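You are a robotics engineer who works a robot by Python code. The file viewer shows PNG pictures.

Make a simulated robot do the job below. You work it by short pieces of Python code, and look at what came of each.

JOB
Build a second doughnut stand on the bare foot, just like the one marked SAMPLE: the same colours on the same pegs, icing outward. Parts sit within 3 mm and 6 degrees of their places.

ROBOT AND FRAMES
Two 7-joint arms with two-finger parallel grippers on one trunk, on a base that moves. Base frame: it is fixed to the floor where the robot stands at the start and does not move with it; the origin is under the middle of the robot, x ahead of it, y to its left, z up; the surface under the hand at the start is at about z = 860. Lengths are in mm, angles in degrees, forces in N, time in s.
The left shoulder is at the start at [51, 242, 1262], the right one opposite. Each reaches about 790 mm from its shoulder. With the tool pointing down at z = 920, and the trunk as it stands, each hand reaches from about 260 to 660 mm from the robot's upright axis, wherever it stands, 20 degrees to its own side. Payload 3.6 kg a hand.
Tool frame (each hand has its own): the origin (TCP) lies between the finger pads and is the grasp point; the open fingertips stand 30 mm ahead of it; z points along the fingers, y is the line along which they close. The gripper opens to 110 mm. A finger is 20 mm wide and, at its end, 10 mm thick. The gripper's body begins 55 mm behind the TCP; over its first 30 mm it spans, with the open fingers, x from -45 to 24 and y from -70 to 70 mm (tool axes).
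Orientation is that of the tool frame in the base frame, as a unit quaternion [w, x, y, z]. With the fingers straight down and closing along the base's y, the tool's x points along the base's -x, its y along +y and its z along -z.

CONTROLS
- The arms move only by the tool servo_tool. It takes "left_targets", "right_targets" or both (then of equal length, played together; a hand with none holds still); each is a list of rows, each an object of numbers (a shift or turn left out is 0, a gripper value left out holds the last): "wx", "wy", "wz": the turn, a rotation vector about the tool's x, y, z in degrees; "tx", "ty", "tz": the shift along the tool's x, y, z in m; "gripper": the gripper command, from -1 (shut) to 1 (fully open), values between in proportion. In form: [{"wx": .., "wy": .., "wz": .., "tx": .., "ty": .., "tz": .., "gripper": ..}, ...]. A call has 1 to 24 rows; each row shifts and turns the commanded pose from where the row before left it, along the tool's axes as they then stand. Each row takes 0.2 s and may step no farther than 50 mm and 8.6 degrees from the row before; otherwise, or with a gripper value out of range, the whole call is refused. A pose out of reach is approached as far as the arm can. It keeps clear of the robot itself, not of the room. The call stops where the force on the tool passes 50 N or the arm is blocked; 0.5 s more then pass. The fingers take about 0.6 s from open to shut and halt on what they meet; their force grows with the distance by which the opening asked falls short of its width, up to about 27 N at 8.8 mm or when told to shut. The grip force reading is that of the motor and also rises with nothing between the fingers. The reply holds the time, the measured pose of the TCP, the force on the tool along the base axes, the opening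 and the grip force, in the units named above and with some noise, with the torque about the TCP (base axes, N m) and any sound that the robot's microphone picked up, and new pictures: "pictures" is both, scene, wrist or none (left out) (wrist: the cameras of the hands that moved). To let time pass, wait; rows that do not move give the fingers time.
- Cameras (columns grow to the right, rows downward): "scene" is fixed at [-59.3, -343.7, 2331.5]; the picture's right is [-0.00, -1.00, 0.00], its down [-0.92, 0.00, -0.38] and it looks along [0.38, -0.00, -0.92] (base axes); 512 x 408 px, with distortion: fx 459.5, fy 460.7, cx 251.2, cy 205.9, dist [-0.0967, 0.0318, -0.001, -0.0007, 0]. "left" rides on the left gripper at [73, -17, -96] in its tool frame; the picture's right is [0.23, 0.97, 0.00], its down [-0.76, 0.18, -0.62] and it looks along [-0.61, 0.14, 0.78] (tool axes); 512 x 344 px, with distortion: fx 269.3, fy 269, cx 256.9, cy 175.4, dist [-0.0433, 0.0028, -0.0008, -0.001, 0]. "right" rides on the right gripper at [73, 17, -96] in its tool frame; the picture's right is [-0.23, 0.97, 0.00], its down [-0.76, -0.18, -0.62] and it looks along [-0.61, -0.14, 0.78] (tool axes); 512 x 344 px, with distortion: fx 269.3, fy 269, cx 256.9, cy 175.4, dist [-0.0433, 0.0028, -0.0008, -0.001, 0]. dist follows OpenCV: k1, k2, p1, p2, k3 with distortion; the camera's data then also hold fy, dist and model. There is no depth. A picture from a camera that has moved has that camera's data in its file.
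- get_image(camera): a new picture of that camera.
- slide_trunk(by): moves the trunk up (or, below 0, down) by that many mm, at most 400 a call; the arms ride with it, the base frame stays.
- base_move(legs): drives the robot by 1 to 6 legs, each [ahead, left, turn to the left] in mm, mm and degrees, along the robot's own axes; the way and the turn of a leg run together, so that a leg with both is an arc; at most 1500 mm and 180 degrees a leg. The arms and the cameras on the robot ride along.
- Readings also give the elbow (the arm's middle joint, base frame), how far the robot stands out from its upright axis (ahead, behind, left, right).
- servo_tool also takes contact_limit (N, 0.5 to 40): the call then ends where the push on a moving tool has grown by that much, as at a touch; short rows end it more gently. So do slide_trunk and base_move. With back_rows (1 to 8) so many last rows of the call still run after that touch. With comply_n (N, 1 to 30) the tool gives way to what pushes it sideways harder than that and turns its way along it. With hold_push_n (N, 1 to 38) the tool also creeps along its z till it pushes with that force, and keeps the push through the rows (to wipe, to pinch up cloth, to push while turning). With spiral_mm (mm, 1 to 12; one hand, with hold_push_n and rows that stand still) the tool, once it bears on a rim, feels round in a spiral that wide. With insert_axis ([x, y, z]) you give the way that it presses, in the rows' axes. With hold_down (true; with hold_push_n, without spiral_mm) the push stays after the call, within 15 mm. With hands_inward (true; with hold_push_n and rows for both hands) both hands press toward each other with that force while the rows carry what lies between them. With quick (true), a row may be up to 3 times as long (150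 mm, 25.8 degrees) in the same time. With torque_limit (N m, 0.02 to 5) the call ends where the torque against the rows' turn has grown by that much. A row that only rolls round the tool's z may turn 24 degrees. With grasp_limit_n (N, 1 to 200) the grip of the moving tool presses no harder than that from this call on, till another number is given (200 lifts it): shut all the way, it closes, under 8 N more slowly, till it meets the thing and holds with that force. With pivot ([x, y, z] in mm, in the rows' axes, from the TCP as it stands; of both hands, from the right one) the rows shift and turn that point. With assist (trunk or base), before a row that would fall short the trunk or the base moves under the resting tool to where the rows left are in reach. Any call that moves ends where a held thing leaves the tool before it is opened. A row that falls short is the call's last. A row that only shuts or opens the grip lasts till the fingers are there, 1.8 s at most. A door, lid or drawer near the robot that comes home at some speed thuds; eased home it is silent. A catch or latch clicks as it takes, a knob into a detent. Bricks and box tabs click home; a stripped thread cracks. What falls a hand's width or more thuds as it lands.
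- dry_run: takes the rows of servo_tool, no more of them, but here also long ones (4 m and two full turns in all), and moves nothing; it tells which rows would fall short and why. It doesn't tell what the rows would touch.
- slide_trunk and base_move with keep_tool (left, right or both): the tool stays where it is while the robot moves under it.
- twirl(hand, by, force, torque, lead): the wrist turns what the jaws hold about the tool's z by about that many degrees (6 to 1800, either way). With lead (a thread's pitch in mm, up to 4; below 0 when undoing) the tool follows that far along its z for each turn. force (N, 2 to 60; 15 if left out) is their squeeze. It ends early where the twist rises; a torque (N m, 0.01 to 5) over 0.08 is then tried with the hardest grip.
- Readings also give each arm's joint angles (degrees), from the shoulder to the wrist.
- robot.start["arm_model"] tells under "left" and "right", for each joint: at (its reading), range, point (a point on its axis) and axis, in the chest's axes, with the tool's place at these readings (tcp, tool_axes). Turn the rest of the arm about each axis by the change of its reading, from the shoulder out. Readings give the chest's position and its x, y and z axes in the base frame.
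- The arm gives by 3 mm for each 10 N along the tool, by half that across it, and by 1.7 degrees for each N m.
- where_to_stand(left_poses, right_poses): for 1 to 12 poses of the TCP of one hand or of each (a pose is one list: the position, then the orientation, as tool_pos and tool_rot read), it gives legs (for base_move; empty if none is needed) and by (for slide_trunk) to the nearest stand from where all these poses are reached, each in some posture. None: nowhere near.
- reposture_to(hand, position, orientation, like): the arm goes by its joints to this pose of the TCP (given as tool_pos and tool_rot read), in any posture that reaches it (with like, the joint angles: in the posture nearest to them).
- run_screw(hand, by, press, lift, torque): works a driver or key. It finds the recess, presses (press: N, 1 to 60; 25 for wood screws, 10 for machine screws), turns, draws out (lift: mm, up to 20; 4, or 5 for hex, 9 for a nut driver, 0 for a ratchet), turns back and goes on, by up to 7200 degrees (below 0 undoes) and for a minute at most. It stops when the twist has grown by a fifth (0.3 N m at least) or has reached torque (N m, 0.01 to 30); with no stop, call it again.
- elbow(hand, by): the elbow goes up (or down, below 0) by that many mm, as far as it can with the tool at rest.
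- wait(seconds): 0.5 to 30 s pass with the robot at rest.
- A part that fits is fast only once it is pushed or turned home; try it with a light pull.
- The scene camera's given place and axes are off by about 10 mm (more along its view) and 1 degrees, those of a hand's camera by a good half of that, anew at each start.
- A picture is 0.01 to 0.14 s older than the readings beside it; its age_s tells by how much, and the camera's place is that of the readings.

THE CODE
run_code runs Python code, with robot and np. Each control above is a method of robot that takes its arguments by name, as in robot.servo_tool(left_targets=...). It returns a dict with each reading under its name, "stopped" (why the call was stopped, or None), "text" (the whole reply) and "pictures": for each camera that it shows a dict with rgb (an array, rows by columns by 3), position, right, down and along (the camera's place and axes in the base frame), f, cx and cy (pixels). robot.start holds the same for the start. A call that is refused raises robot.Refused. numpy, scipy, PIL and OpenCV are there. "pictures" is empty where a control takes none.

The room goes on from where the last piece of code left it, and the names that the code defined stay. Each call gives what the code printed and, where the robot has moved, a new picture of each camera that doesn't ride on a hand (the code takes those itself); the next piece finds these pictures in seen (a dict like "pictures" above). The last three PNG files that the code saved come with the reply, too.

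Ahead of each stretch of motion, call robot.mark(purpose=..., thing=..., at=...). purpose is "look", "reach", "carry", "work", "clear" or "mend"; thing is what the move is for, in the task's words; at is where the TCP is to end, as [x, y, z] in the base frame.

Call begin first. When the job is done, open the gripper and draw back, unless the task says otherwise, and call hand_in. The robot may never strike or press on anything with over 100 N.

Request:
begin()

```text
The code runs in /workdir/runs/start0.
time_s: 0.0
left_tool_pos: [347.7, 22.1, 1196.3]
left_tool_rot: [0.0, 0.0, 1.0, 0.001]
left_wrist_force: [0.7, -0.2, -0.5]
left_ft_torque: [-0.03, -0.03, -0.01]
left_gripper_width: 109.9
left_finger_force: 0.0
left_joint angles: [122.9, 17.8, -95.3, 110.8, 147.5, -101.5, 121.8]
left_elbow: [323.7, 306.7, 1401.1]
right_tool_pos: [329.1, -340.5, 1190.9]
right_tool_rot: [-0.001, -0.001, 1.0, 0.0]
right_wrist_force: [1.0, 0.2, -0.1]
right_ft_torque: [0.0, -0.03, 0.03]
right_gripper_width: 109.9
right_finger_force: 0.1
right_joint angles: [92.1, 76.7, -61.1, 127.7, 163.1, -143.9, 110.8]
right_elbow: [149.4, -538.6, 1269.9]
trunk travel left (down, up): [-377.0, 386.0]
robot x, y, heading: [3.7, 5.2, 0.1]
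stands out: [410.0, 270.0, 364.0, 610.0]
chest position: [32.4, -0.0, 1263.1]
chest axes: [[0.9961, 0.0, -0.0877], [0.0, 1.0, 0.0002], [0.0877, -0.0002, 0.9961]]
at 0 s; pictures: scene
```

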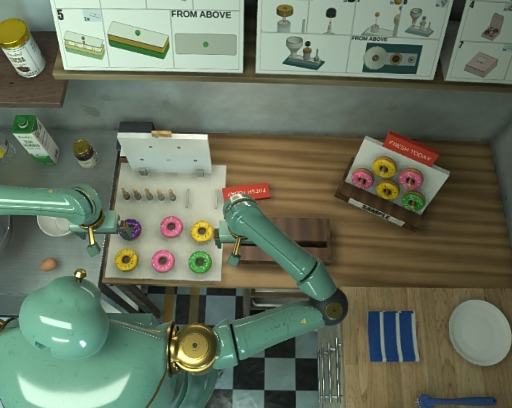

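```python
from PIL import Image
import cv2
print(robot.start.keys())
print(robot.start['arm_model'])
S=robot.get_image(camera='scene')['pictures']['scene']
L0=robot.get_image(camera='left')['pictures']['left']
R0=robot.get_image(camera='right')['pictures']['right']
for p in (S,L0,R0): print({k:v for k,v in p.items() if k!='rgb'})
def zoom(p,box,s,name):
    im=Image.fromarray(p['rgb'] if isinstance(p,dict) else p)
    if box: im=im.crop(box)
    im.resize((int(im.width*s),int(im.height*s)),Image.BICUBIC).save(name)
zoom(S,(90,110,460,300),4,'s.png')
zoom(L0,None,2.5,'l.png'); zoom(R0,None,2.5,'r.png')
```

```text
dict_keys(['stopped', 'text', 'time_s', 'left_tool_pos', 'left_tool_rot', 'left_wrist_force', 'left_ft_torque', 'left_gripper_width', 'left_finger_force', 'left_joint angles', 'left_elbow', 'right_tool_pos', 'right_tool_rot', 'right_wrist_force', 'right_ft_torque', 'right_gripper_width', 'right_finger_force', 'right_joint angles', 'right_elbow', 'trunk travel left (down, up)', 'robot x, y, heading', 'stands out', 'chest position', 'chest axes', 'pictures', 'arm_model'])
{'left': {'at': [122.88, 17.83, -95.34, 110.78, 147.51, -101.45, 121.84], 'range': [[-66.0, 170.0], [-23.0, 147.0], [-147.0, 147.0], [2.0, 144.0], [-164.0, 164.0], [-164.0, 164.0], [-172.0, 172.0]], 'point': [[19.5, 173.9, 0.2], [19.5, 241.9, 0.2], [94.3, 270.6, 48.6], [277.8, 309.8, 164.1], [303.0, 216.7, 169.7], [303.6, 21.8, 149.9], [308.4, 21.8, 95.1]], 'axis': [[0.0, -1.0, 0.0002], [-0.5432, 0.0001, 0.8396], [-0.7993, -0.3062, -0.5171], [0.517, 0.0884, -0.8514], [-0.0029, 0.9948, 0.1015], [-0.7772, 0.4563, 0.4334], [-0.0882, -0.0001, 0.9961]], 'slides': [False, False, False, False, False, False, False], 'tcp': [320.3, 21.9, -39.4], 'tool_axes': [[-0.9961, -0.0008, -0.0882], [-0.0008, 1.0, 0.0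], [0.0882, 0.0001, -0.9961]]}, 'right': {'at': [92.12, 76.66, -61.07, 127.73, 163.1, -143.89, 110.84], 'range': [[-66.0, 170.0], [-23.0, 147.0], [-147.0, 147.0], [2.0, 144.0], [-164.0, 164.0], [-164.0, 164.0], [-172.0, 172.0]], 'point': [[19.5, -173.5, 0.3], [19.5, -241.5, 0.3], [41.0, -332.6, 1.1], [115.7, -539.2, 18.0], [183.6, -488.4, 64.5], [285.0, -340.5, 143.2], [289.8, -340.5, 88.4]], 'axis': [[0.0, -1.0, 0.0002], [0.0374, -0.0002, -0.9993], [0.2306, -0.973, 0.0088], [-0.503, -0.1115, 0.8571], [0.5177, 0.7552, 0.402], [0.8499, 0.3075, -0.4279], [0.087, -0.0002, -0.9962]], 'slides': [False, False, False, False, False, False, False], 'tcp': [301.5, -340.6, -46.1], 'tool_axes': [[-0.9962, 0.0005, -0.087], [0.0006, 1.0, -0.0002], [0.087, -0.0002, -0.9962]]}}
{'position': array([ -59.3, -343.7, 2331.5]), 'right': array([-0.0039, -1.    ,  0.    ]), 'down': array([-0.9245,  0.0036, -0.3812]), 'along': array([ 0.3812, -0.0015, -0.9245]), 'f': 459.5, 'cx': 251.2, 'cy': 205.9, 'fy': 460.7, 'dist': array([-0.0967,  0.0318, -0.001 , -0.0007,  0.    ]), 'model': 'radial', 'age_s': 0.044}
{'position': array([ 276.2,    5.3, 1291.7]), 'right': array([-2.275e-01,  9.738e-01, -7.000e-04]), 'down': array([0.7611, 0.1782, 0.6236]), 'along': array([ 0.6073,  0.1413, -0.7818]), 'f': 269.3, 'cx': 256.9, 'cy': 175.4, 'fy': 269.0, 'dist': array([-0.0433,  0.0028, -0.0008, -0.001 ,  0.    ]), 'model': 'radial', 'age_s': 0.033}
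{'position': array([ 256.5, -323.7, 1286.8]), 'right': array([ 2.271e-01,  9.738e-01, -8.000e-04]), 'down': array([ 0.7624, -0.1773,  0.6223]), 'along': array([ 0.6059, -0.1419, -0.7828]), 'f': 269.3, 'cx': 256.9, 'cy': 175.4, 'fy': 269.0, 'dist': array([-0.0433,  0.0028, -0.0008, -0.001 ,  0.    ]), 'model': 'radial', 'age_s': 0.025}
at 0 s; pictures: s.png, l.png, r.png
```

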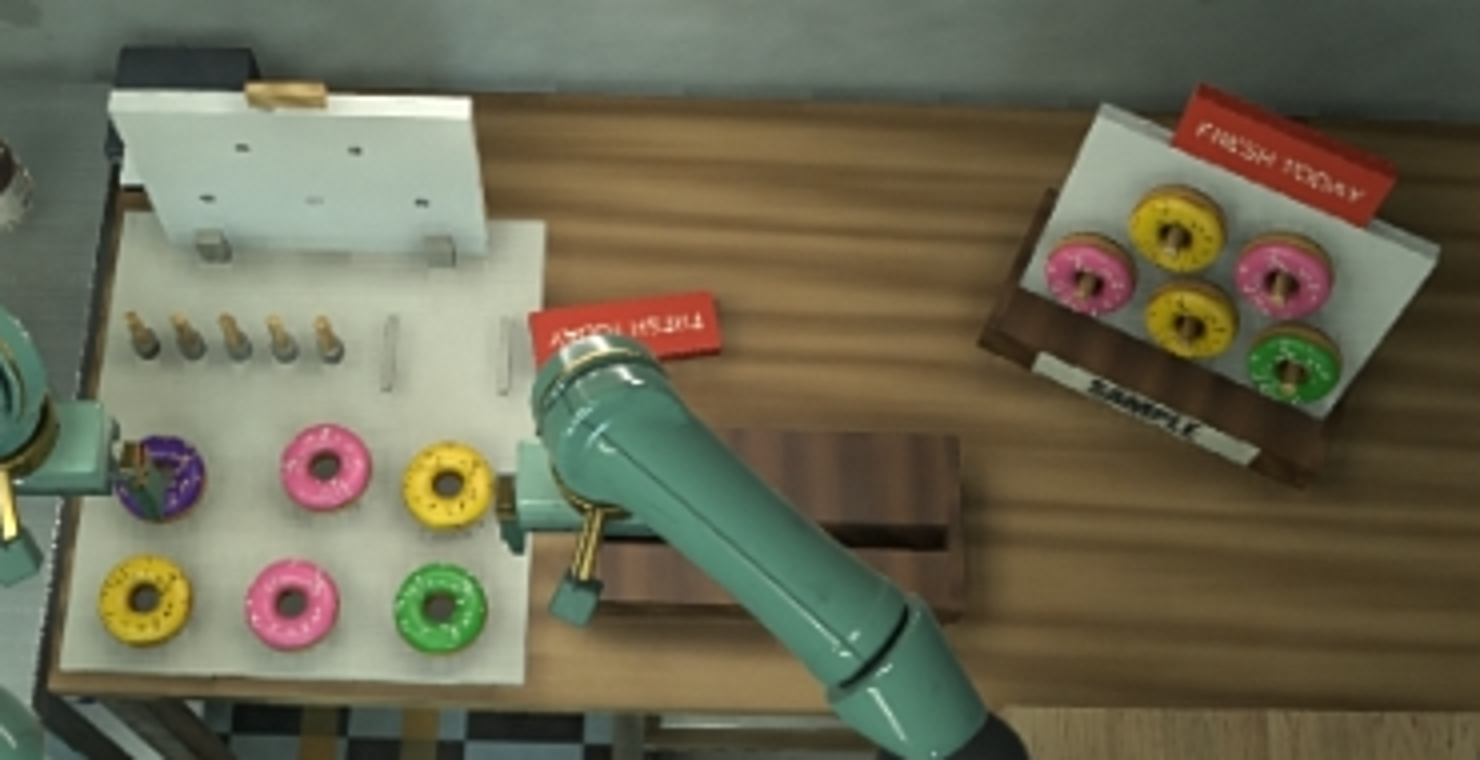

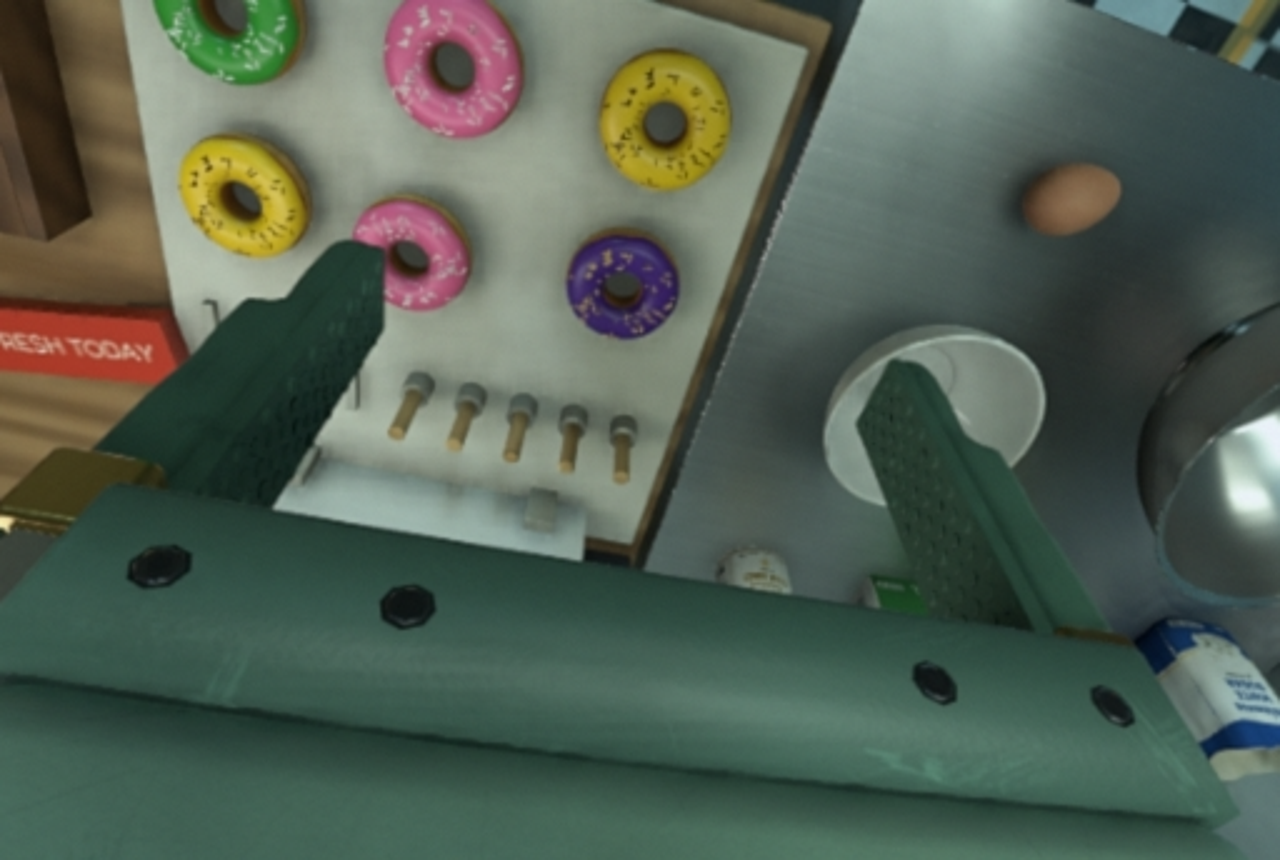

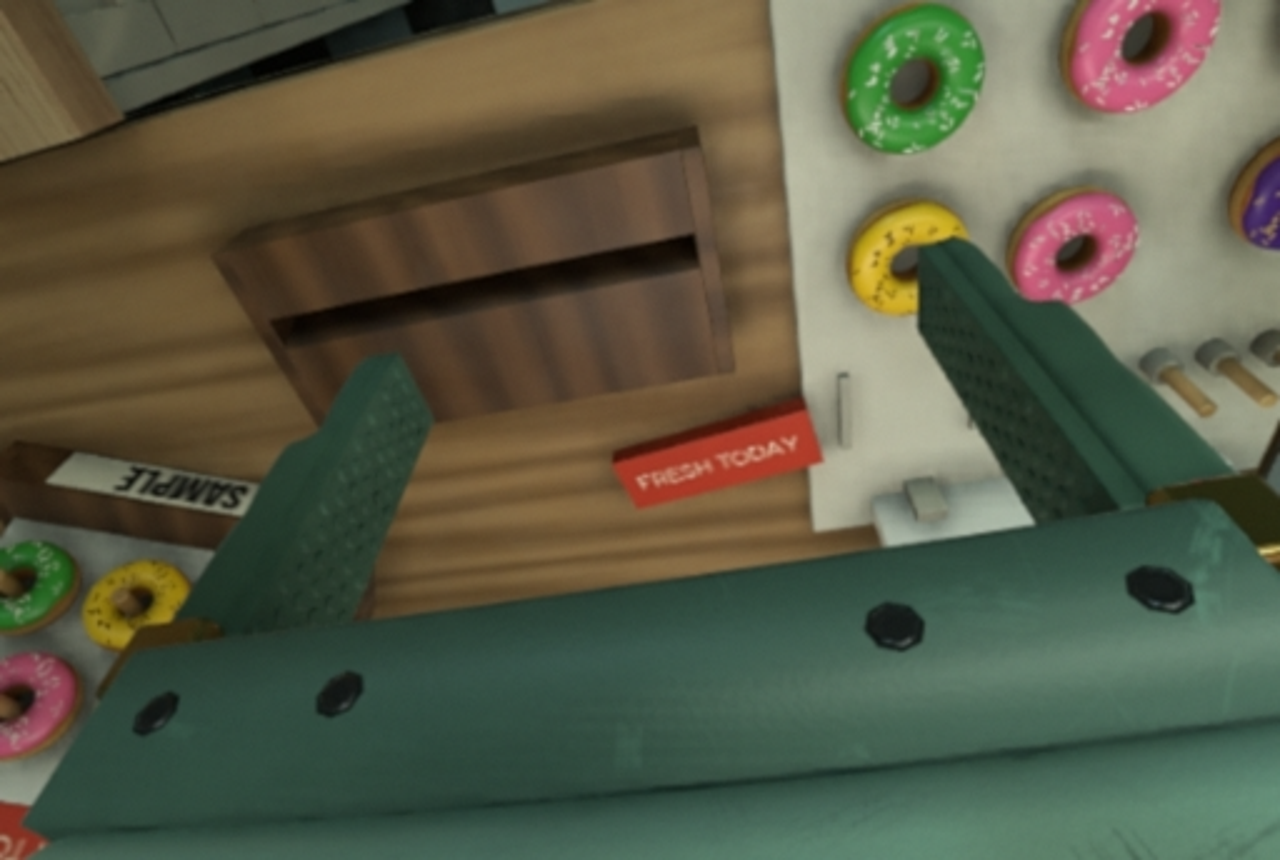

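```python
def avg(cam,n=8):
    ps=[robot.get_image(camera=cam)['pictures'][cam] for _ in range(n)]
    p=dict(ps[-1]); p['rgbf']=np.mean([q['rgb'].astype(float) for q in ps],0); p['rgb']=p['rgbf'].round().astype(np.uint8)
    for k in ('position','right','down','along'): p[k]=np.mean([q[k] for q in ps],0)
    return p
S=avg('scene',10); L0=avg('left',6); R0=avg('right',6)
from PIL import ImageDraw
def zoom(p,box,s,name,grid=None,gamma=1.0,pts=None,lines=None):
    a=p['rgb'] if isinstance(p,dict) else p
    if isinstance(p,dict) and 'rgbf' in p: a=p['rgbf']
    a=(255*(a/255.)**gamma).astype(np.float32)
    if not box: box=(0,0,a.shape[1],a.shape[0])
    a=a[box[1]:box[3],box[0]:box[2]]
    a=cv2.resize(a,None,fx=s,fy=s,interpolation=cv2.INTER_CUBIC).clip(0,255).astype(np.uint8)
    im=Image.fromarray(a); d=ImageDraw.Draw(im)
    f=lambda u,v:((u-box[0]+.5)*s-.5,(v-box[1]+.5)*s-.5)
    if grid:
        for u in range((box[0]//grid+1)*grid,box[2],grid):
            x,_=f(u,0); d.line([(x,0),(x,8)],fill=(0,255,255)); d.text((x+2,8),str(u),fill=(0,255,255))
        for v in range((box[1]//grid+1)*grid,box[3],grid):
            _,y=f(0,v); d.line([(0,y),(8,y)],fill=(0,255,255)); d.text((10,y-4),str(v),fill=(0,255,255))
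    if pts is not None:
        for u,v in pts:
            x,y=f(u,v); d.line([(x-4,y),(x+4,y)],fill=(255,0,0)); d.line([(x,y-4),(x,y+4)],fill=(255,0,0))
    if lines is not None:
        for ln in lines:
            d.line([f(u,v) for u,v in ln],fill=(0,255,255))
    if name: im.save(name)
    return im
zoom(S,(325,120,460,240),9,'s.png',10,0.7)
zoom(S,(110,115,280,220),8,'l.png',10,0.9)
zoom(S,(40,0,512,90),3,'r.png')
print(L0['position'],R0['position'])
```

```text
[ 276.2    5.3 1291.7] [ 256.5 -323.7 1286.8]
at 0 s; pictures: s.png, l.png, r.png
```

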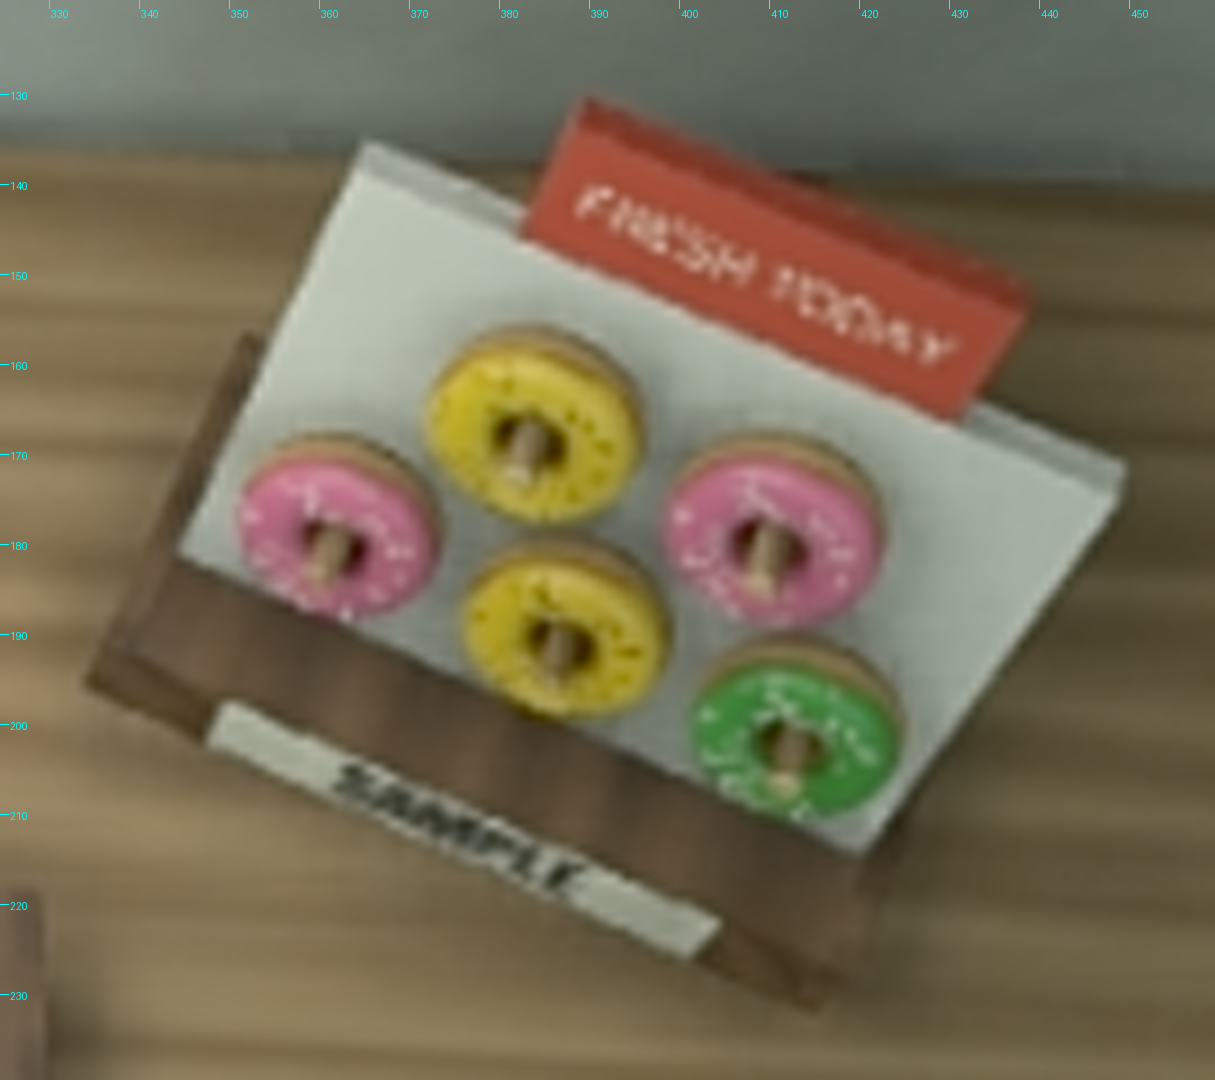

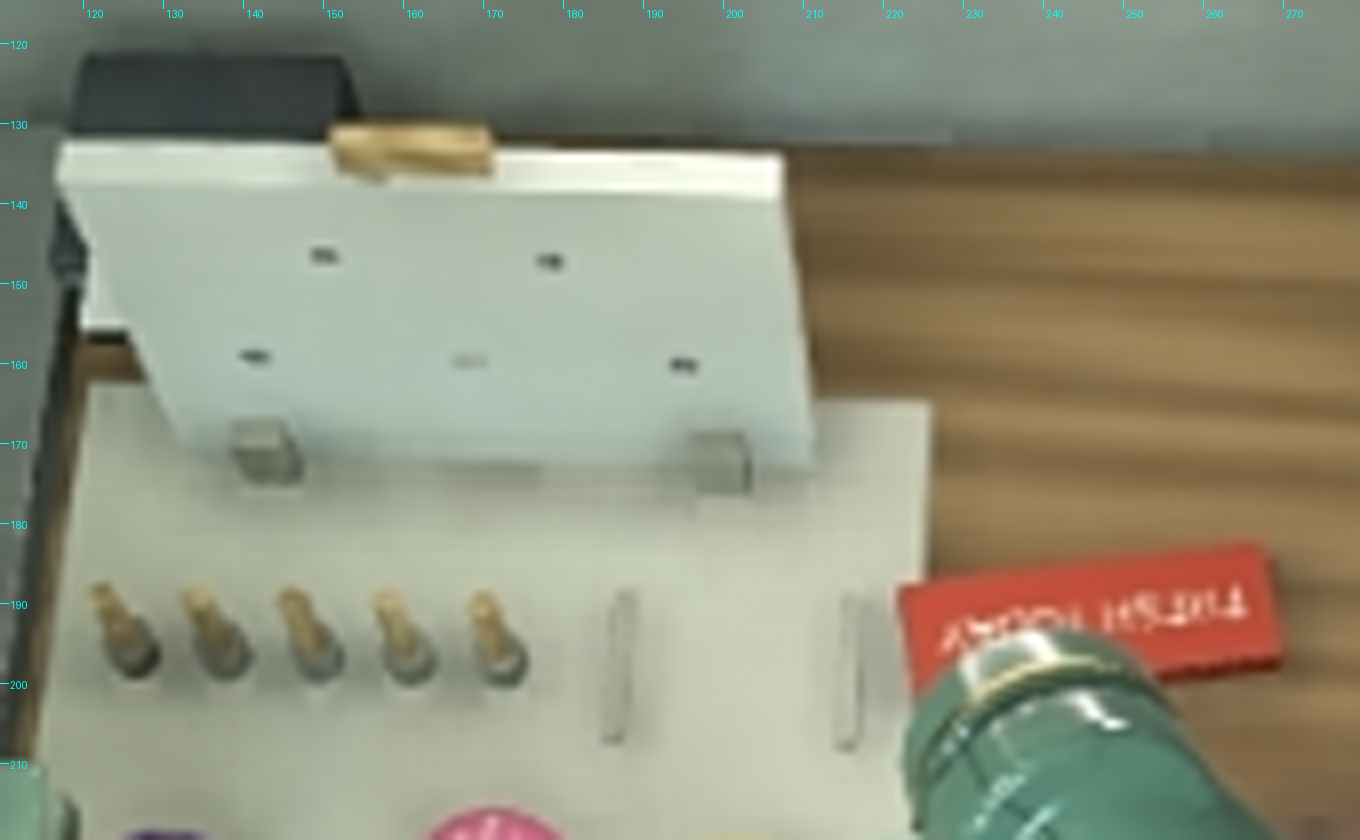

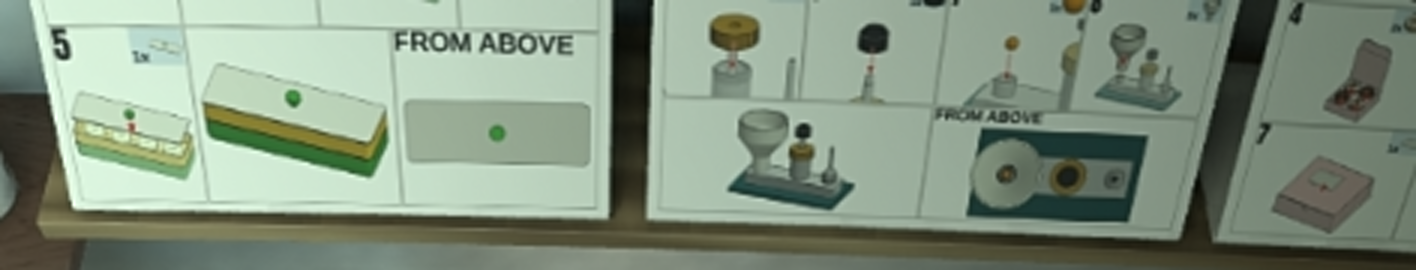

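```python
zoom(R0,(70,30,340,220),5,'s.png',10,0.65)
zoom(L0,(0,90,280,235),5,'l.png',10,0.8)
zoom(R0,(320,100,512,230),7,'r.png',10,0.8)
```

```text
at 0 s; pictures: s.png, l.png, r.png
```

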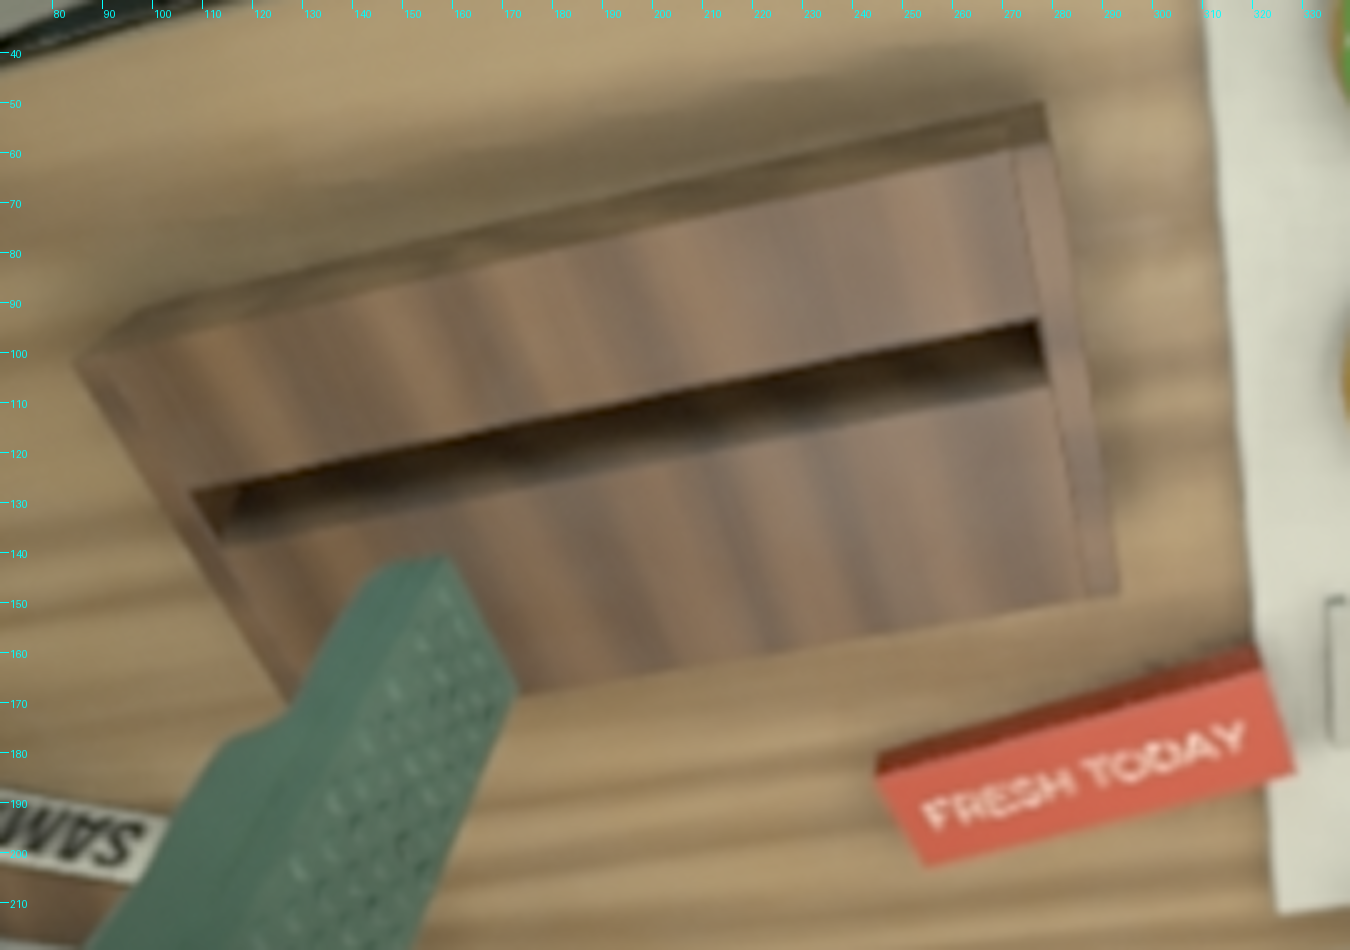

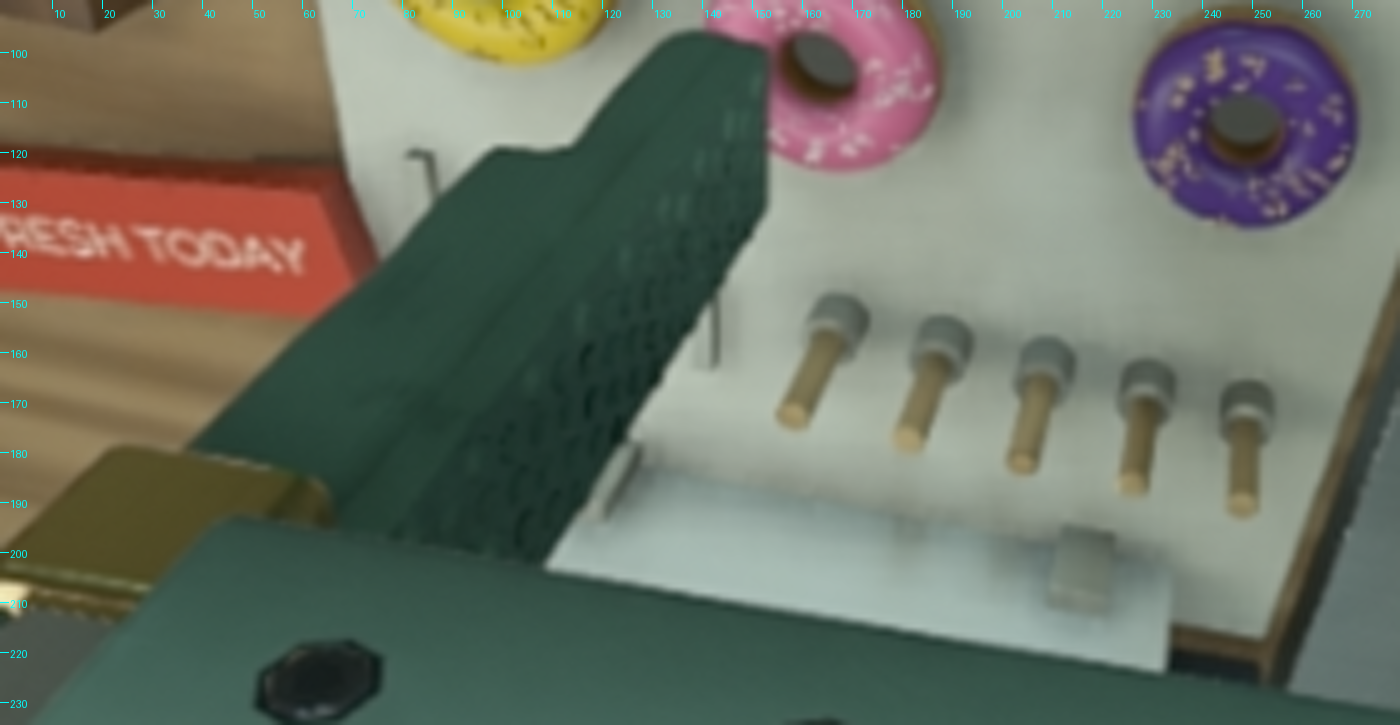

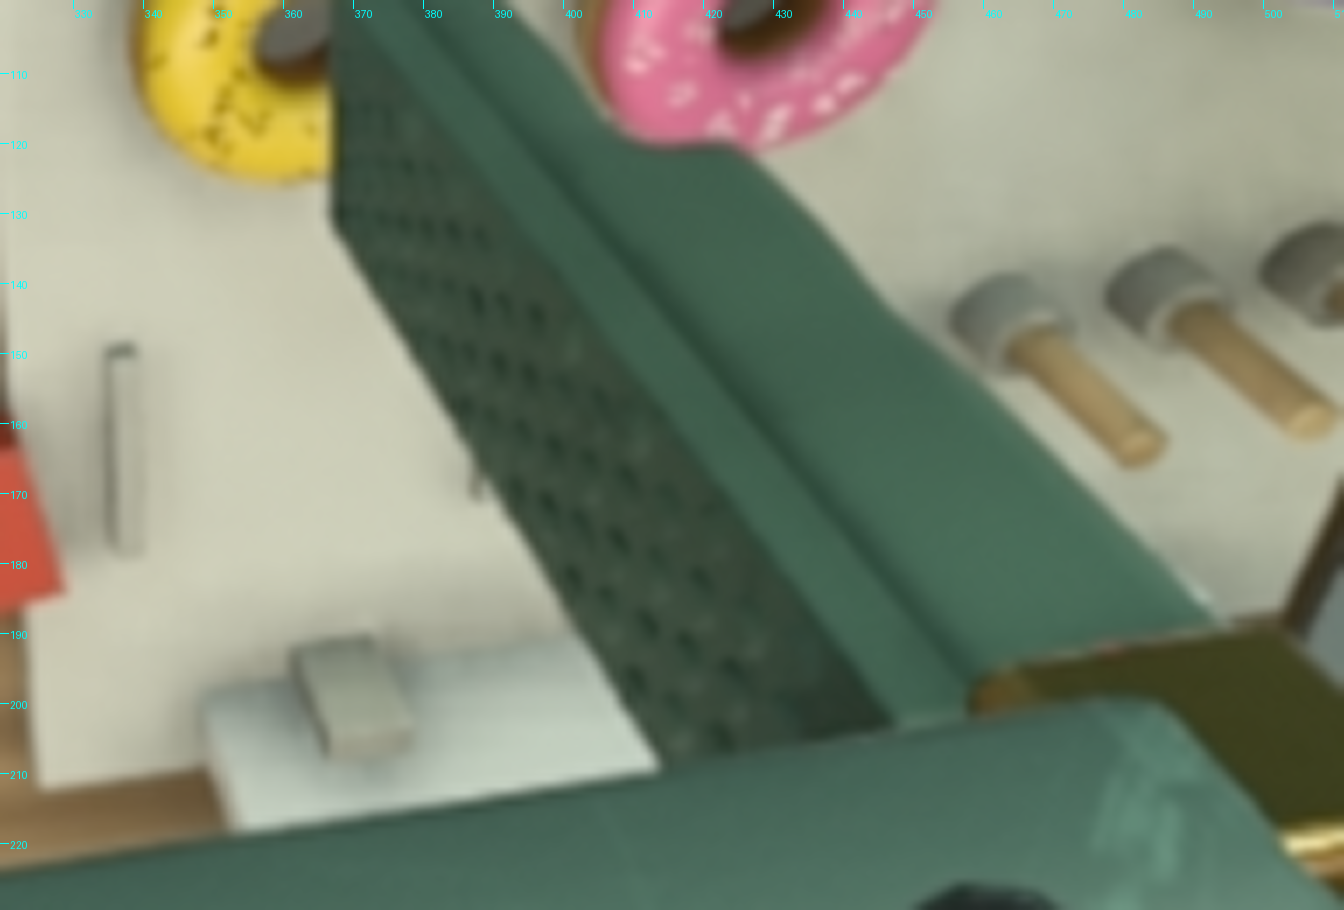

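```python
zoom(S,(210,175,345,295),9,'s.png',10,0.65)
zoom(S,(95,205,235,295),9,'l.png',10,0.8)
zoom(R0,(0,160,170,344),6,'r.png',10,0.7)
```

```text
at 0 s; pictures: s.png, l.png, r.png
```

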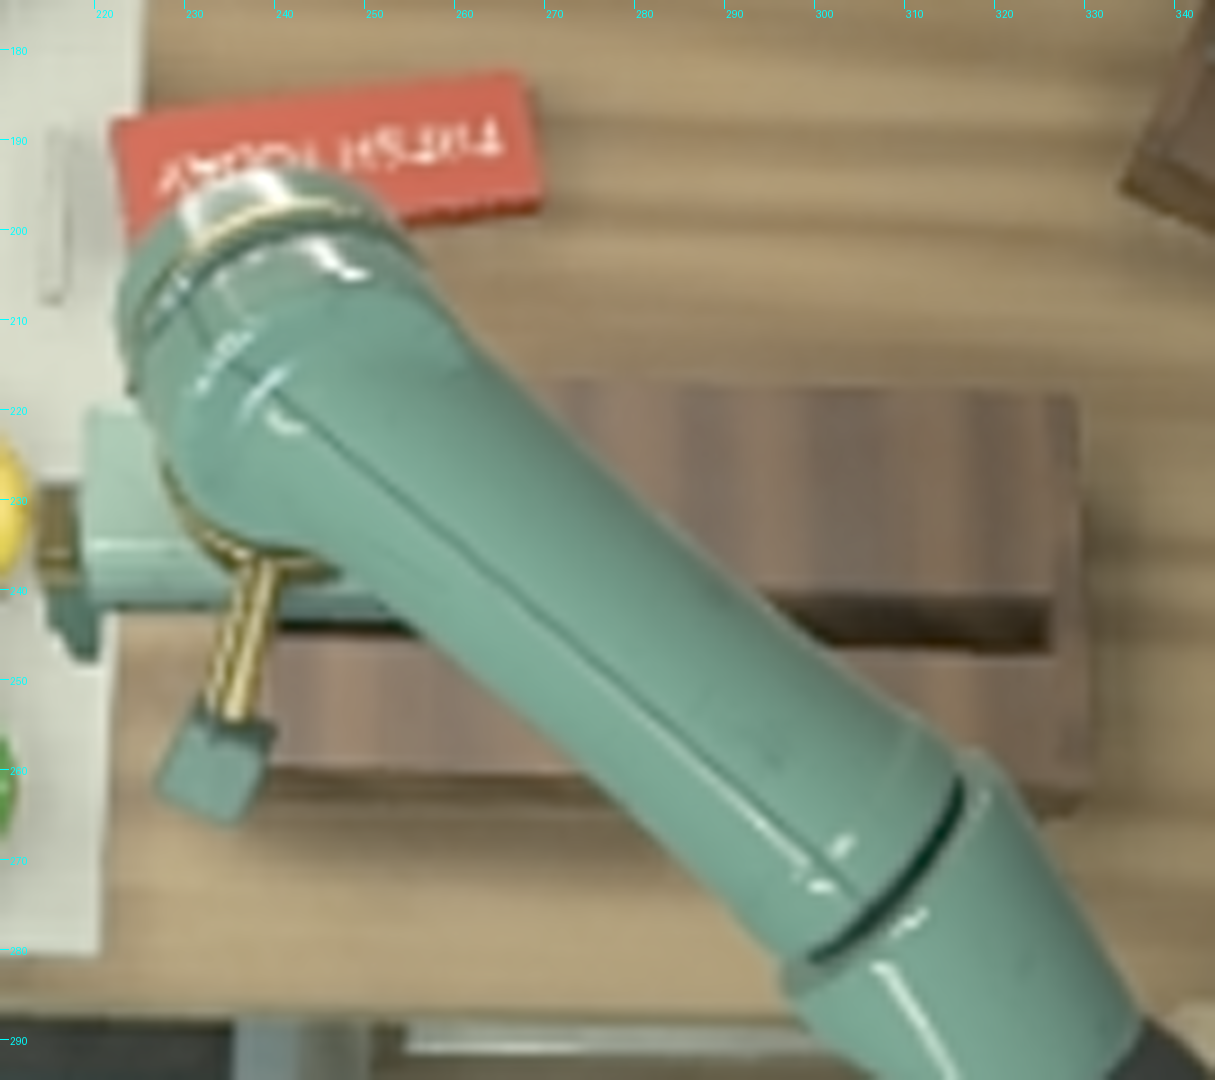

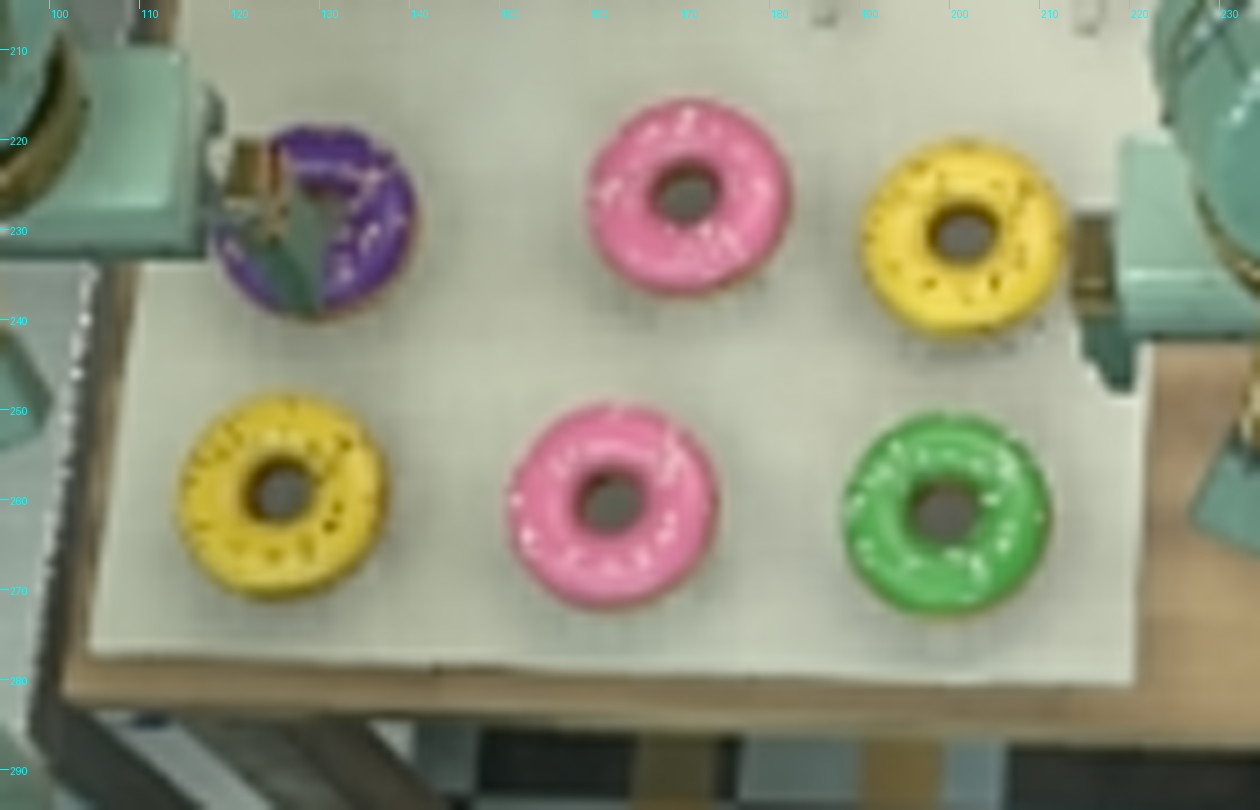

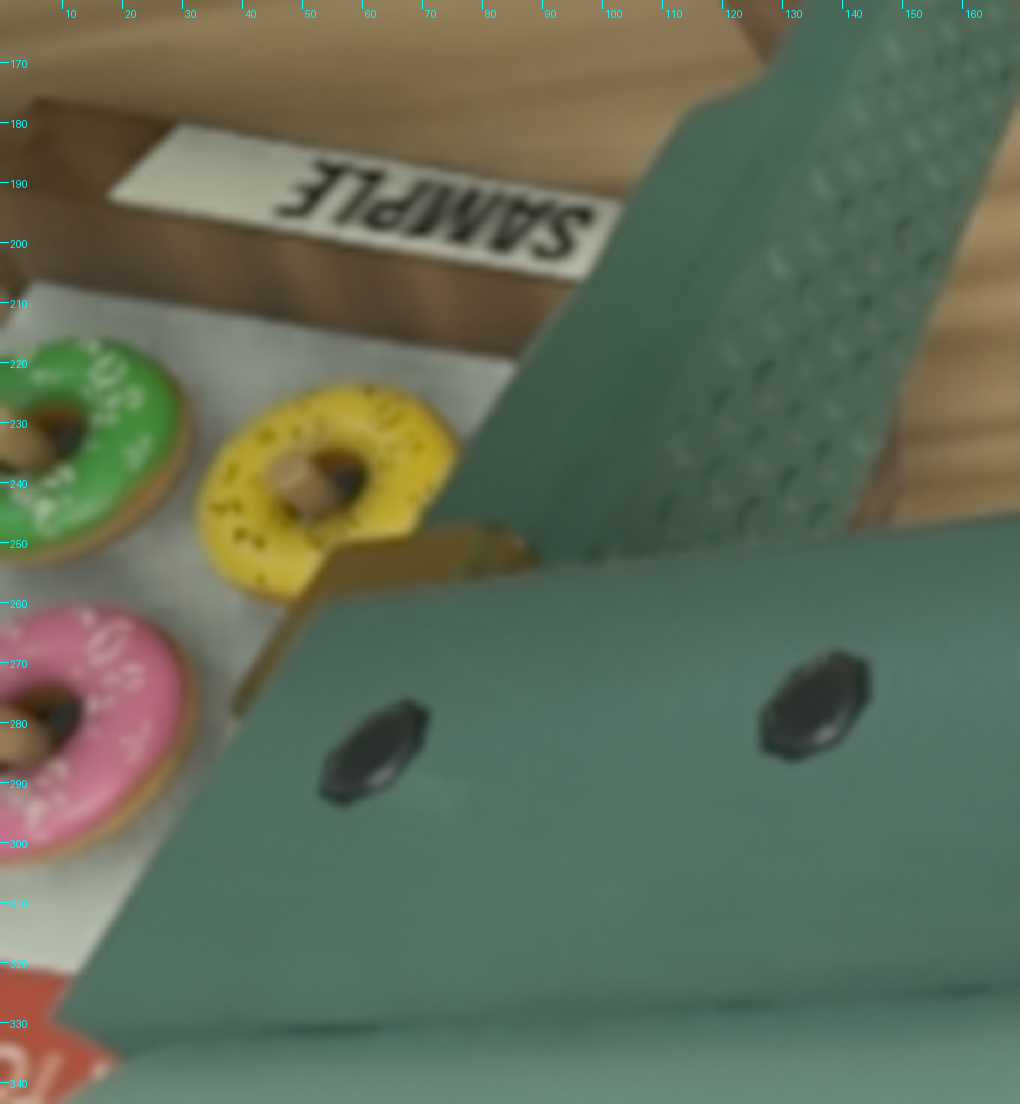

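```python
from scipy.spatial.transform import Rotation as Rot
from scipy.optimize import least_squares
np.set_printoptions(precision=2,suppress=True,linewidth=150)
CAL={'scene':np.zeros(6),'left':np.zeros(6),'right':np.zeros(6)}
S['cam']='scene';L0['cam']='left';R0['cam']='right'
def campose(p,cal=None):
    c=(cal or CAL)[p['cam']]
    R=np.array([p['right'],p['down'],p['along']]).T
    U,_,Vt=np.linalg.svd(R); R=U@Vt
    return p['position']+R@c[:3], R@Rot.from_rotvec(np.radians(c[3:6])).as_matrix()
def proj(p,X,cal=None):
    o,R=campose(p,cal); X=np.asarray(X,float); q=(X-o)@R
    x=q[...,0]/q[...,2]; y=q[...,1]/q[...,2]; k1,k2,p1,p2,k3=p['dist']; r2=x*x+y*y
    g=1+k1*r2+k2*r2*r2
    return np.stack([p['f']*(x*g+2*p1*x*y+p2*(r2+2*x*x))+p['cx'],p['fy']*(y*g+p1*(r2+2*y*y)+2*p2*x*y)+p['cy']],-1)
def ray(p,uv,cal=None):
    o,R=campose(p,cal)
    K=np.array([[p['f'],0,p['cx']],[0,p['fy'],p['cy']],[0,0,1.]])
    n=cv2.undistortPointsIter(np.array([[uv]],float),K,np.array(p['dist'],float),None,None,(3,50,1e-9))[0,0]
    d=R@np.array([n[0],n[1],1]); return o,d/np.linalg.norm(d)
def onz(p,uv,z):
    o,d=ray(p,uv); return o+d*(z-o[2])/d[2]
def onplane(p,uv,P,n):
    o,d=ray(p,uv); return o+d*((P-o)@n)/(d@n)
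def tri(obs):
    A=np.zeros((3,3));b=np.zeros(3)
    for p,uv in obs:
        o,d=ray(p,uv); M=np.eye(3)-np.outer(d,d); A+=M;b+=M@o
    return np.linalg.solve(A,b)
def Z(p,b0,b1,s): return lambda x,y:(p,np.array([(x+.5)/s-.5+b0,(y+.5)/s-.5+b1]))
sA=Z(S,325,120,9); sB=Z(S,110,115,8); sC=Z(S,210,175,9); sD=Z(S,95,205,9)
rA=Z(R0,70,30,5); rB=Z(R0,320,100,7); rC=Z(R0,0,160,6); rW=Z(R0,0,0,2.5); lA=Z(L0,0,90,5); lW=Z(L0,0,0,2.5)
F={
'peg1':[sB(103,594),lA(1242,504)],'peg2':[sB(198,598),lA(1133,483)],'peg3':[sB(292,600),lA(1022,461)],
'peg4':[sB(387,602),lA(908,438),rB(1310,420)],'peg5':[sB(483,604),lA(793,414),rB(1140,448)],
'matBL':[sB(90,384),lA(1262,636)],'matBR':[sB(932,401),rB(40,789)],'matFL':[sD(90,652),lW(808,48)],
'signFarL':[sC(110,121),rA(1298,772)],'signFarR':[sC(522,70),rA(925,868)],'signNearR':[sC(544,196),rA(876,775)],'signNearL':[rA(1263,668),lA(318,193)],
'footFRt':[sC(1092,790),rA(73,362)],'slotBR':[sC(1048,596),rA(222,545)],'slotFR':[sC(1052,654),rA(190,491)],
'footBLt':[rA(1120,592),lW(48,240)],
'brdBR':[sB(815,468),rB(198,692)],
'labTR':[sA(722,921),rC(108,195)],'labBR':[sA(690,959),rC(178,124)],'sfootBR':[sA(820,1012),rC(35,97)],'sbrdBR':[sA(862,855),rC(35,281)],
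'dG':[sD(946,512),rW(914,78)],'dP1':[sD(612,505),lW(454,66),rW(1142,37)],'dP2':[sD(689,197),lW(410,254),rW(1074,246)],'dY1':[sD(283,497),lW(666,120)],
}
names=list(F)
def ba():
    X0=np.array([tri(F[n]) for n in names])
    def res(v):
        cal={'scene':v[:6],'left':v[6:12],'right':v[12:18]}; X=v[18:].reshape(-1,3)
        r=[v[:6]/np.array([7,7,14,.7,.7,.7]),v[6:12]/np.array([4,4,6,.4,.4,.4]),v[12:18]/np.array([4,4,6,.4,.4,.4])]
        for n,x in zip(names,X):
            for p,uv in F[n]: r.append((proj(p,x,cal)-uv)/(0.4 if n[0]!='d' else 1.))
            if n.startswith('mat'): r.append([(x[2]-861)/2])
        return np.concatenate(r)
    s=least_squares(res,np.r_[np.zeros(18),X0.ravel()])
    return s
s=ba(); v=s.x; print(s.cost, v[:18].reshape(3,6))
CAL={'scene':v[:6],'left':v[6:12],'right':v[12:18]}
PT=dict(zip(names,v[18:].reshape(-1,3)))
for n in names: print(n,PT[n],[np.round(proj(p,PT[n])-uv,1) for p,uv in F[n]])
```

```text
426.21092981574765 [[-52.08  26.92  -0.04   1.24   2.38  -1.44]
 [ -4.89   8.31 -18.52   1.34   1.28  -0.06]
 [-10.98   2.54  22.94   1.29   1.49   0.98]]
peg1 [558.74  61.65 967.89] [array([0.6, 0.2]), array([0.3, 0.2])]
peg2 [558.43  24.31 967.33] [array([0.2, 0.2]), array([0.1, 0.1])]
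peg3 [560.26 -12.73 963.97] [array([0.1, 0.1]), array([0. , 0.1])]
peg4 [536.64 -46.81 991.99] [array([-3.2,  3. ]), array([-0.5,  0.2]), array([-0.6,  1.1])]
peg5 [534.98 -80.7  992.46] [array([-4.6,  3.4]), array([-0.7,  0.2]), array([-1. ,  1.3])]
matBL [717.88 107.3  865.2 ] [array([ 0.6, -1.4]), array([ 0.5, -1.1])]
matBR [ 715.01 -272.8   857.87] [array([1.1, 0.6]), array([0.8, 0.4])]
matFL [297.59 114.71 859.46] [array([ 0.2, -1. ]), array([ 0.2, -0.3])]
signFarL [ 619.02 -262.32  874.34] [array([ 1.8, -0.8]), array([ 0.8, -0.6])]
signFarR [ 653.73 -418.69  851.36] [array([-0., -0.]), array([-0., -0.])]
signNearR [ 598.81 -426.09  851.85] [array([-0.2, -0.1]), array([-0.1, -0. ])]
signNearL [ 562.61 -274.7   882.77] [array([0.1, 0.5]), array([ 0.1, -0.5])]
footFRt [ 366.59 -630.    855.51] [array([ 0.4, -2.2]), array([-0.1, -1. ])]
slotBR [ 436.   -614.47  862.82] [array([-0.1, -1. ]), array([-0.2, -0.5])]
slotFR [ 415.53 -615.52  860.3 ] [array([-0. , -1.5]), array([-0.2, -0.7])]
footBLt [ 503.75 -320.74  905.12] [array([0. , 0.1]), array([ 0. , -0.1])]
brdBR [ 687.22 -222.03  853.77] [array([ 1.4, -0.7]), array([ 0.7, -0.6])]
labTR [ 519.25 -916.38  825.53] [array([0.1, 0.7]), array([0.2, 0.4])]
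labBR [ 519.78 -918.44  782.49] [array([0.1, 0.7]), array([0.2, 0.4])]
sfootBR [ 499.22 -974.21  774.37] [array([0.1, 1. ]), array([0.2, 0.6])]
sbrdBR [ 550.3  -980.56  822.87] [array([0.1, 0.7]), array([0.2, 0.4])]
dG [ 369.73 -186.58  841.15] [array([-0.7, -3.1]), array([-0.6, -1.2])]
dP1 [359.68 -83.03 883.36] [array([ 3.6, -3.8]), array([-0.3,  4.7]), array([-0.7, -5.6])]
dP2 [ 474.64 -101.49  883.75] [array([ 3.1, -2.6]), array([0.3, 1.4]), array([ 0.4, -2.5])]
dY1 [352.24  41.88 882.6 ] [array([ 1.5, -1.5]), array([ 0.8, -0.5])]
at 0 s; pictures: none, as the robot has not moved
```

```python
CAL={'scene':np.zeros(6),'left':np.zeros(6),'right':np.zeros(6)}
for n in names:
    X=tri(F[n]); print(n,X,[np.round(proj(p,X)-uv,1) for p,uv in F[n]])
for n in ['peg3','peg4','peg5']: print(n,[onz(p,uv,935) for p,uv in F[n]])
```

```text
peg1 [553.45  62.84 983.44] [array([2.6, 1.2]), array([4.5, 3.7])]
peg2 [551.11  26.05 984.61] [array([1.8, 1.2]), array([3. , 3.3])]
peg3 [551.93  -9.71 981.57] [array([1.2, 1. ]), array([2. , 2.7])]
peg4 [536.21 -44.22 999.  ] [array([-1.5,  3. ]), array([-0.1,  2.8]), array([-5.1,  4.4])]
peg5 [535.85 -78.54 998.02] [array([-2.7,  2.9]), array([-1.6,  2.7]), array([-6.8,  4.3])]
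matBL [689.14 100.24 908.98] [array([3., 1.]), array([4.3, 2.7])]
matBR [ 692.99 -267.51  890.2 ] [array([ 2.7, -0.2]), array([ 4.5, -1. ])]
matFL [308.17 129.26 840.54] [array([ 4.6, -2. ]), array([11. , -2.8])]
signFarL [ 593.78 -256.84  912.44] [array([ 3.1, -0.5]), array([ 5.7, -1.8])]
signFarR [ 606.54 -405.76  920.8 ] [array([1.2, 0.5]), array([2.2, 0.5])]
signNearR [ 552.2  -411.6   927.07] [array([0.8, 0.5]), array([1.8, 0.6])]
signNearL [ 568.54 -272.37  882.76] [array([0., 0.]), array([ 0., -0.])]
footFRt [ 338.74 -598.78  923.02] [array([ 0. , -3.5]), array([-3.2, -7.7])]
slotBR [ 403.06 -584.08  933.36] [array([-0.4, -2.2]), array([-2.6, -4.2])]
slotFR [ 383.86 -584.99  930.46] [array([-0.4, -2.6]), array([-2.9, -5.3])]
footBLt [ 511.66 -319.51  899.61] [array([-0. , -0.3]), array([-0.1,  0.3])]
brdBR [ 664.71 -217.61  885.94] [array([ 3. , -0.8]), array([ 5.2, -2. ])]
labTR [ 476.41 -858.38  907.19] [array([-0.6, -2.3]), array([-2.8, -3.4])]
labBR [ 474.76 -856.7   872.28] [array([-0.6, -2.5]), array([-2.7, -3.6])]
sfootBR [ 456.05 -907.35  865.29] [array([-0.5, -2.6]), array([-2.8, -3.8])]
sbrdBR [ 502.76 -914.93  908.02] [array([-0.7, -2.5]), array([-3. , -3.4])]
dG [ 377.65 -164.84  780.7 ] [array([-0.2, -1.6]), array([-0.7, -3.5])]
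dP1 [356.07 -70.63 888.69] [array([ 4.4, -3.4]), array([ 6.5, -3.9]), array([ 6.7, -5.3])]
dP2 [468.06 -92.08 896.25] [array([ 4. , -2.4]), array([ 3.4, -2.4]), array([ 6.9, -3.2])]
dY1 [332.42  34.38 981.55] [array([ 1.3, -3.6]), array([  5.7, -10.2])]
peg3 [array([576.88,   6.2 , 935.  ]), array([588.  , -16.07, 935.  ])]
peg4 [array([575.77, -33.99, 935.  ]), array([586.68, -55.23, 935.  ]), array([590.42,  23.67, 935.  ])]
peg5 [array([574.66, -74.46, 935.  ]), array([585.05, -93.89, 935.  ]), array([589.72, -15.88, 935.  ])]
at 0 s; pictures: none, as the robot has not moved
```

```python
F['peg3'].append(F['peg5'].pop()); F['peg2'].append(F['peg4'].pop())
s=ba(); v=s.x; print(s.cost, v[:18].reshape(3,6))
CAL={'scene':v[:6],'left':v[6:12],'right':v[12:18]}
PT=dict(zip(names,v[18:].reshape(-1,3)))
for n in names: print(n,PT[n],[np.round(proj(p,PT[n])-uv,1) for p,uv in F[n]])
```

```text
5.549427109235594 [[ 3.87 -2.95  8.22  0.49  0.64 -0.31]
 [ 1.74  1.11 -2.23  0.05  0.15 -0.01]
 [-0.69 -1.43  0.96 -0.12 -0.28  0.04]]
peg1 [599.23  66.9  925.05] [array([0., 0.]), array([0., 0.])]
peg2 [596.86  26.18 926.71] [array([-0., -0.]), array([-0.,  0.]), array([-0., -0.])]
peg3 [595.95 -13.94 926.7 ] [array([ 0., -0.]), array([-0. ,  0.1]), array([-0. , -0.1])]
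peg4 [594.9  -54.23 926.15] [array([0.1, 0.1]), array([0. , 0.1])]
peg5 [594.66 -94.48 924.54] [array([0.1, 0.1]), array([0. , 0.1])]
matBL [733.9  103.55 861.26] [array([-0.1, -0.1]), array([-0. , -0.1])]
matBR [ 725.1  -277.63  860.84] [array([-0.1,  0.1]), array([-0.,  0.])]
matFL [312.29 112.71 860.91] [array([-0. , -0.1]), array([-0., -0.])]
signFarL [ 624.12 -265.96  879.91] [array([ 0.1, -0. ]), array([ 0.1, -0. ])]
signFarR [ 651.18 -425.    870.18] [array([-0.1, -0.1]), array([-0.1, -0. ])]
signNearR [ 599.55 -433.11  865.22] [array([-0.1, -0. ]), array([-0., -0.])]
signNearL [ 573.04 -274.96  876.17] [array([0. , 0.2]), array([ 0. , -0.2])]
footFRt [ 355.53 -624.72  894.93] [array([ 0. , -0.6]), array([-0.1, -0.3])]
slotBR [ 424.94 -612.74  897.94] [array([0. , 0.2]), array([0.1, 0.1])]
slotFR [ 404.42 -612.97  896.42] [array([-0. , -0.1]), array([-0., -0.])]
footBLt [ 514.61 -322.46  894.2 ] [array([-0. , -0.1]), array([-0. ,  0.1])]
brdBR [ 690.65 -226.64  862.7 ] [array([ 0., -0.]), array([ 0., -0.])]
labTR [ 494.35 -888.82  889.59] [array([0. , 0.2]), array([0.1, 0.1])]
labBR [ 493.56 -888.19  852.12] [array([0. , 0.1]), array([0., 0.])]
sfootBR [ 472.98 -938.45  847.65] [array([0. , 0.2]), array([0. , 0.1])]
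sbrdBR [ 521.29 -946.01  892.14] [array([-0. , -0.1]), array([-0. , -0.1])]
dG [ 356.63 -200.47  887.95] [array([0.1, 0.6]), array([0.1, 0.2])]
dP1 [362.98 -78.13 882.1 ] [array([-0.1, -0.1]), array([ 0.1, -0.3]), array([0. , 0.2])]
dP2 [478.96 -98.44 882.92] [array([-0.3,  0.5]), array([ 0.1, -0.3]), array([-0. ,  0.6])]
dY1 [364.55  41.98 881.18] [array([-0.1,  0.1]), array([-0. ,  0.1])]
at 0 s; pictures: none, as the robot has not moved
```

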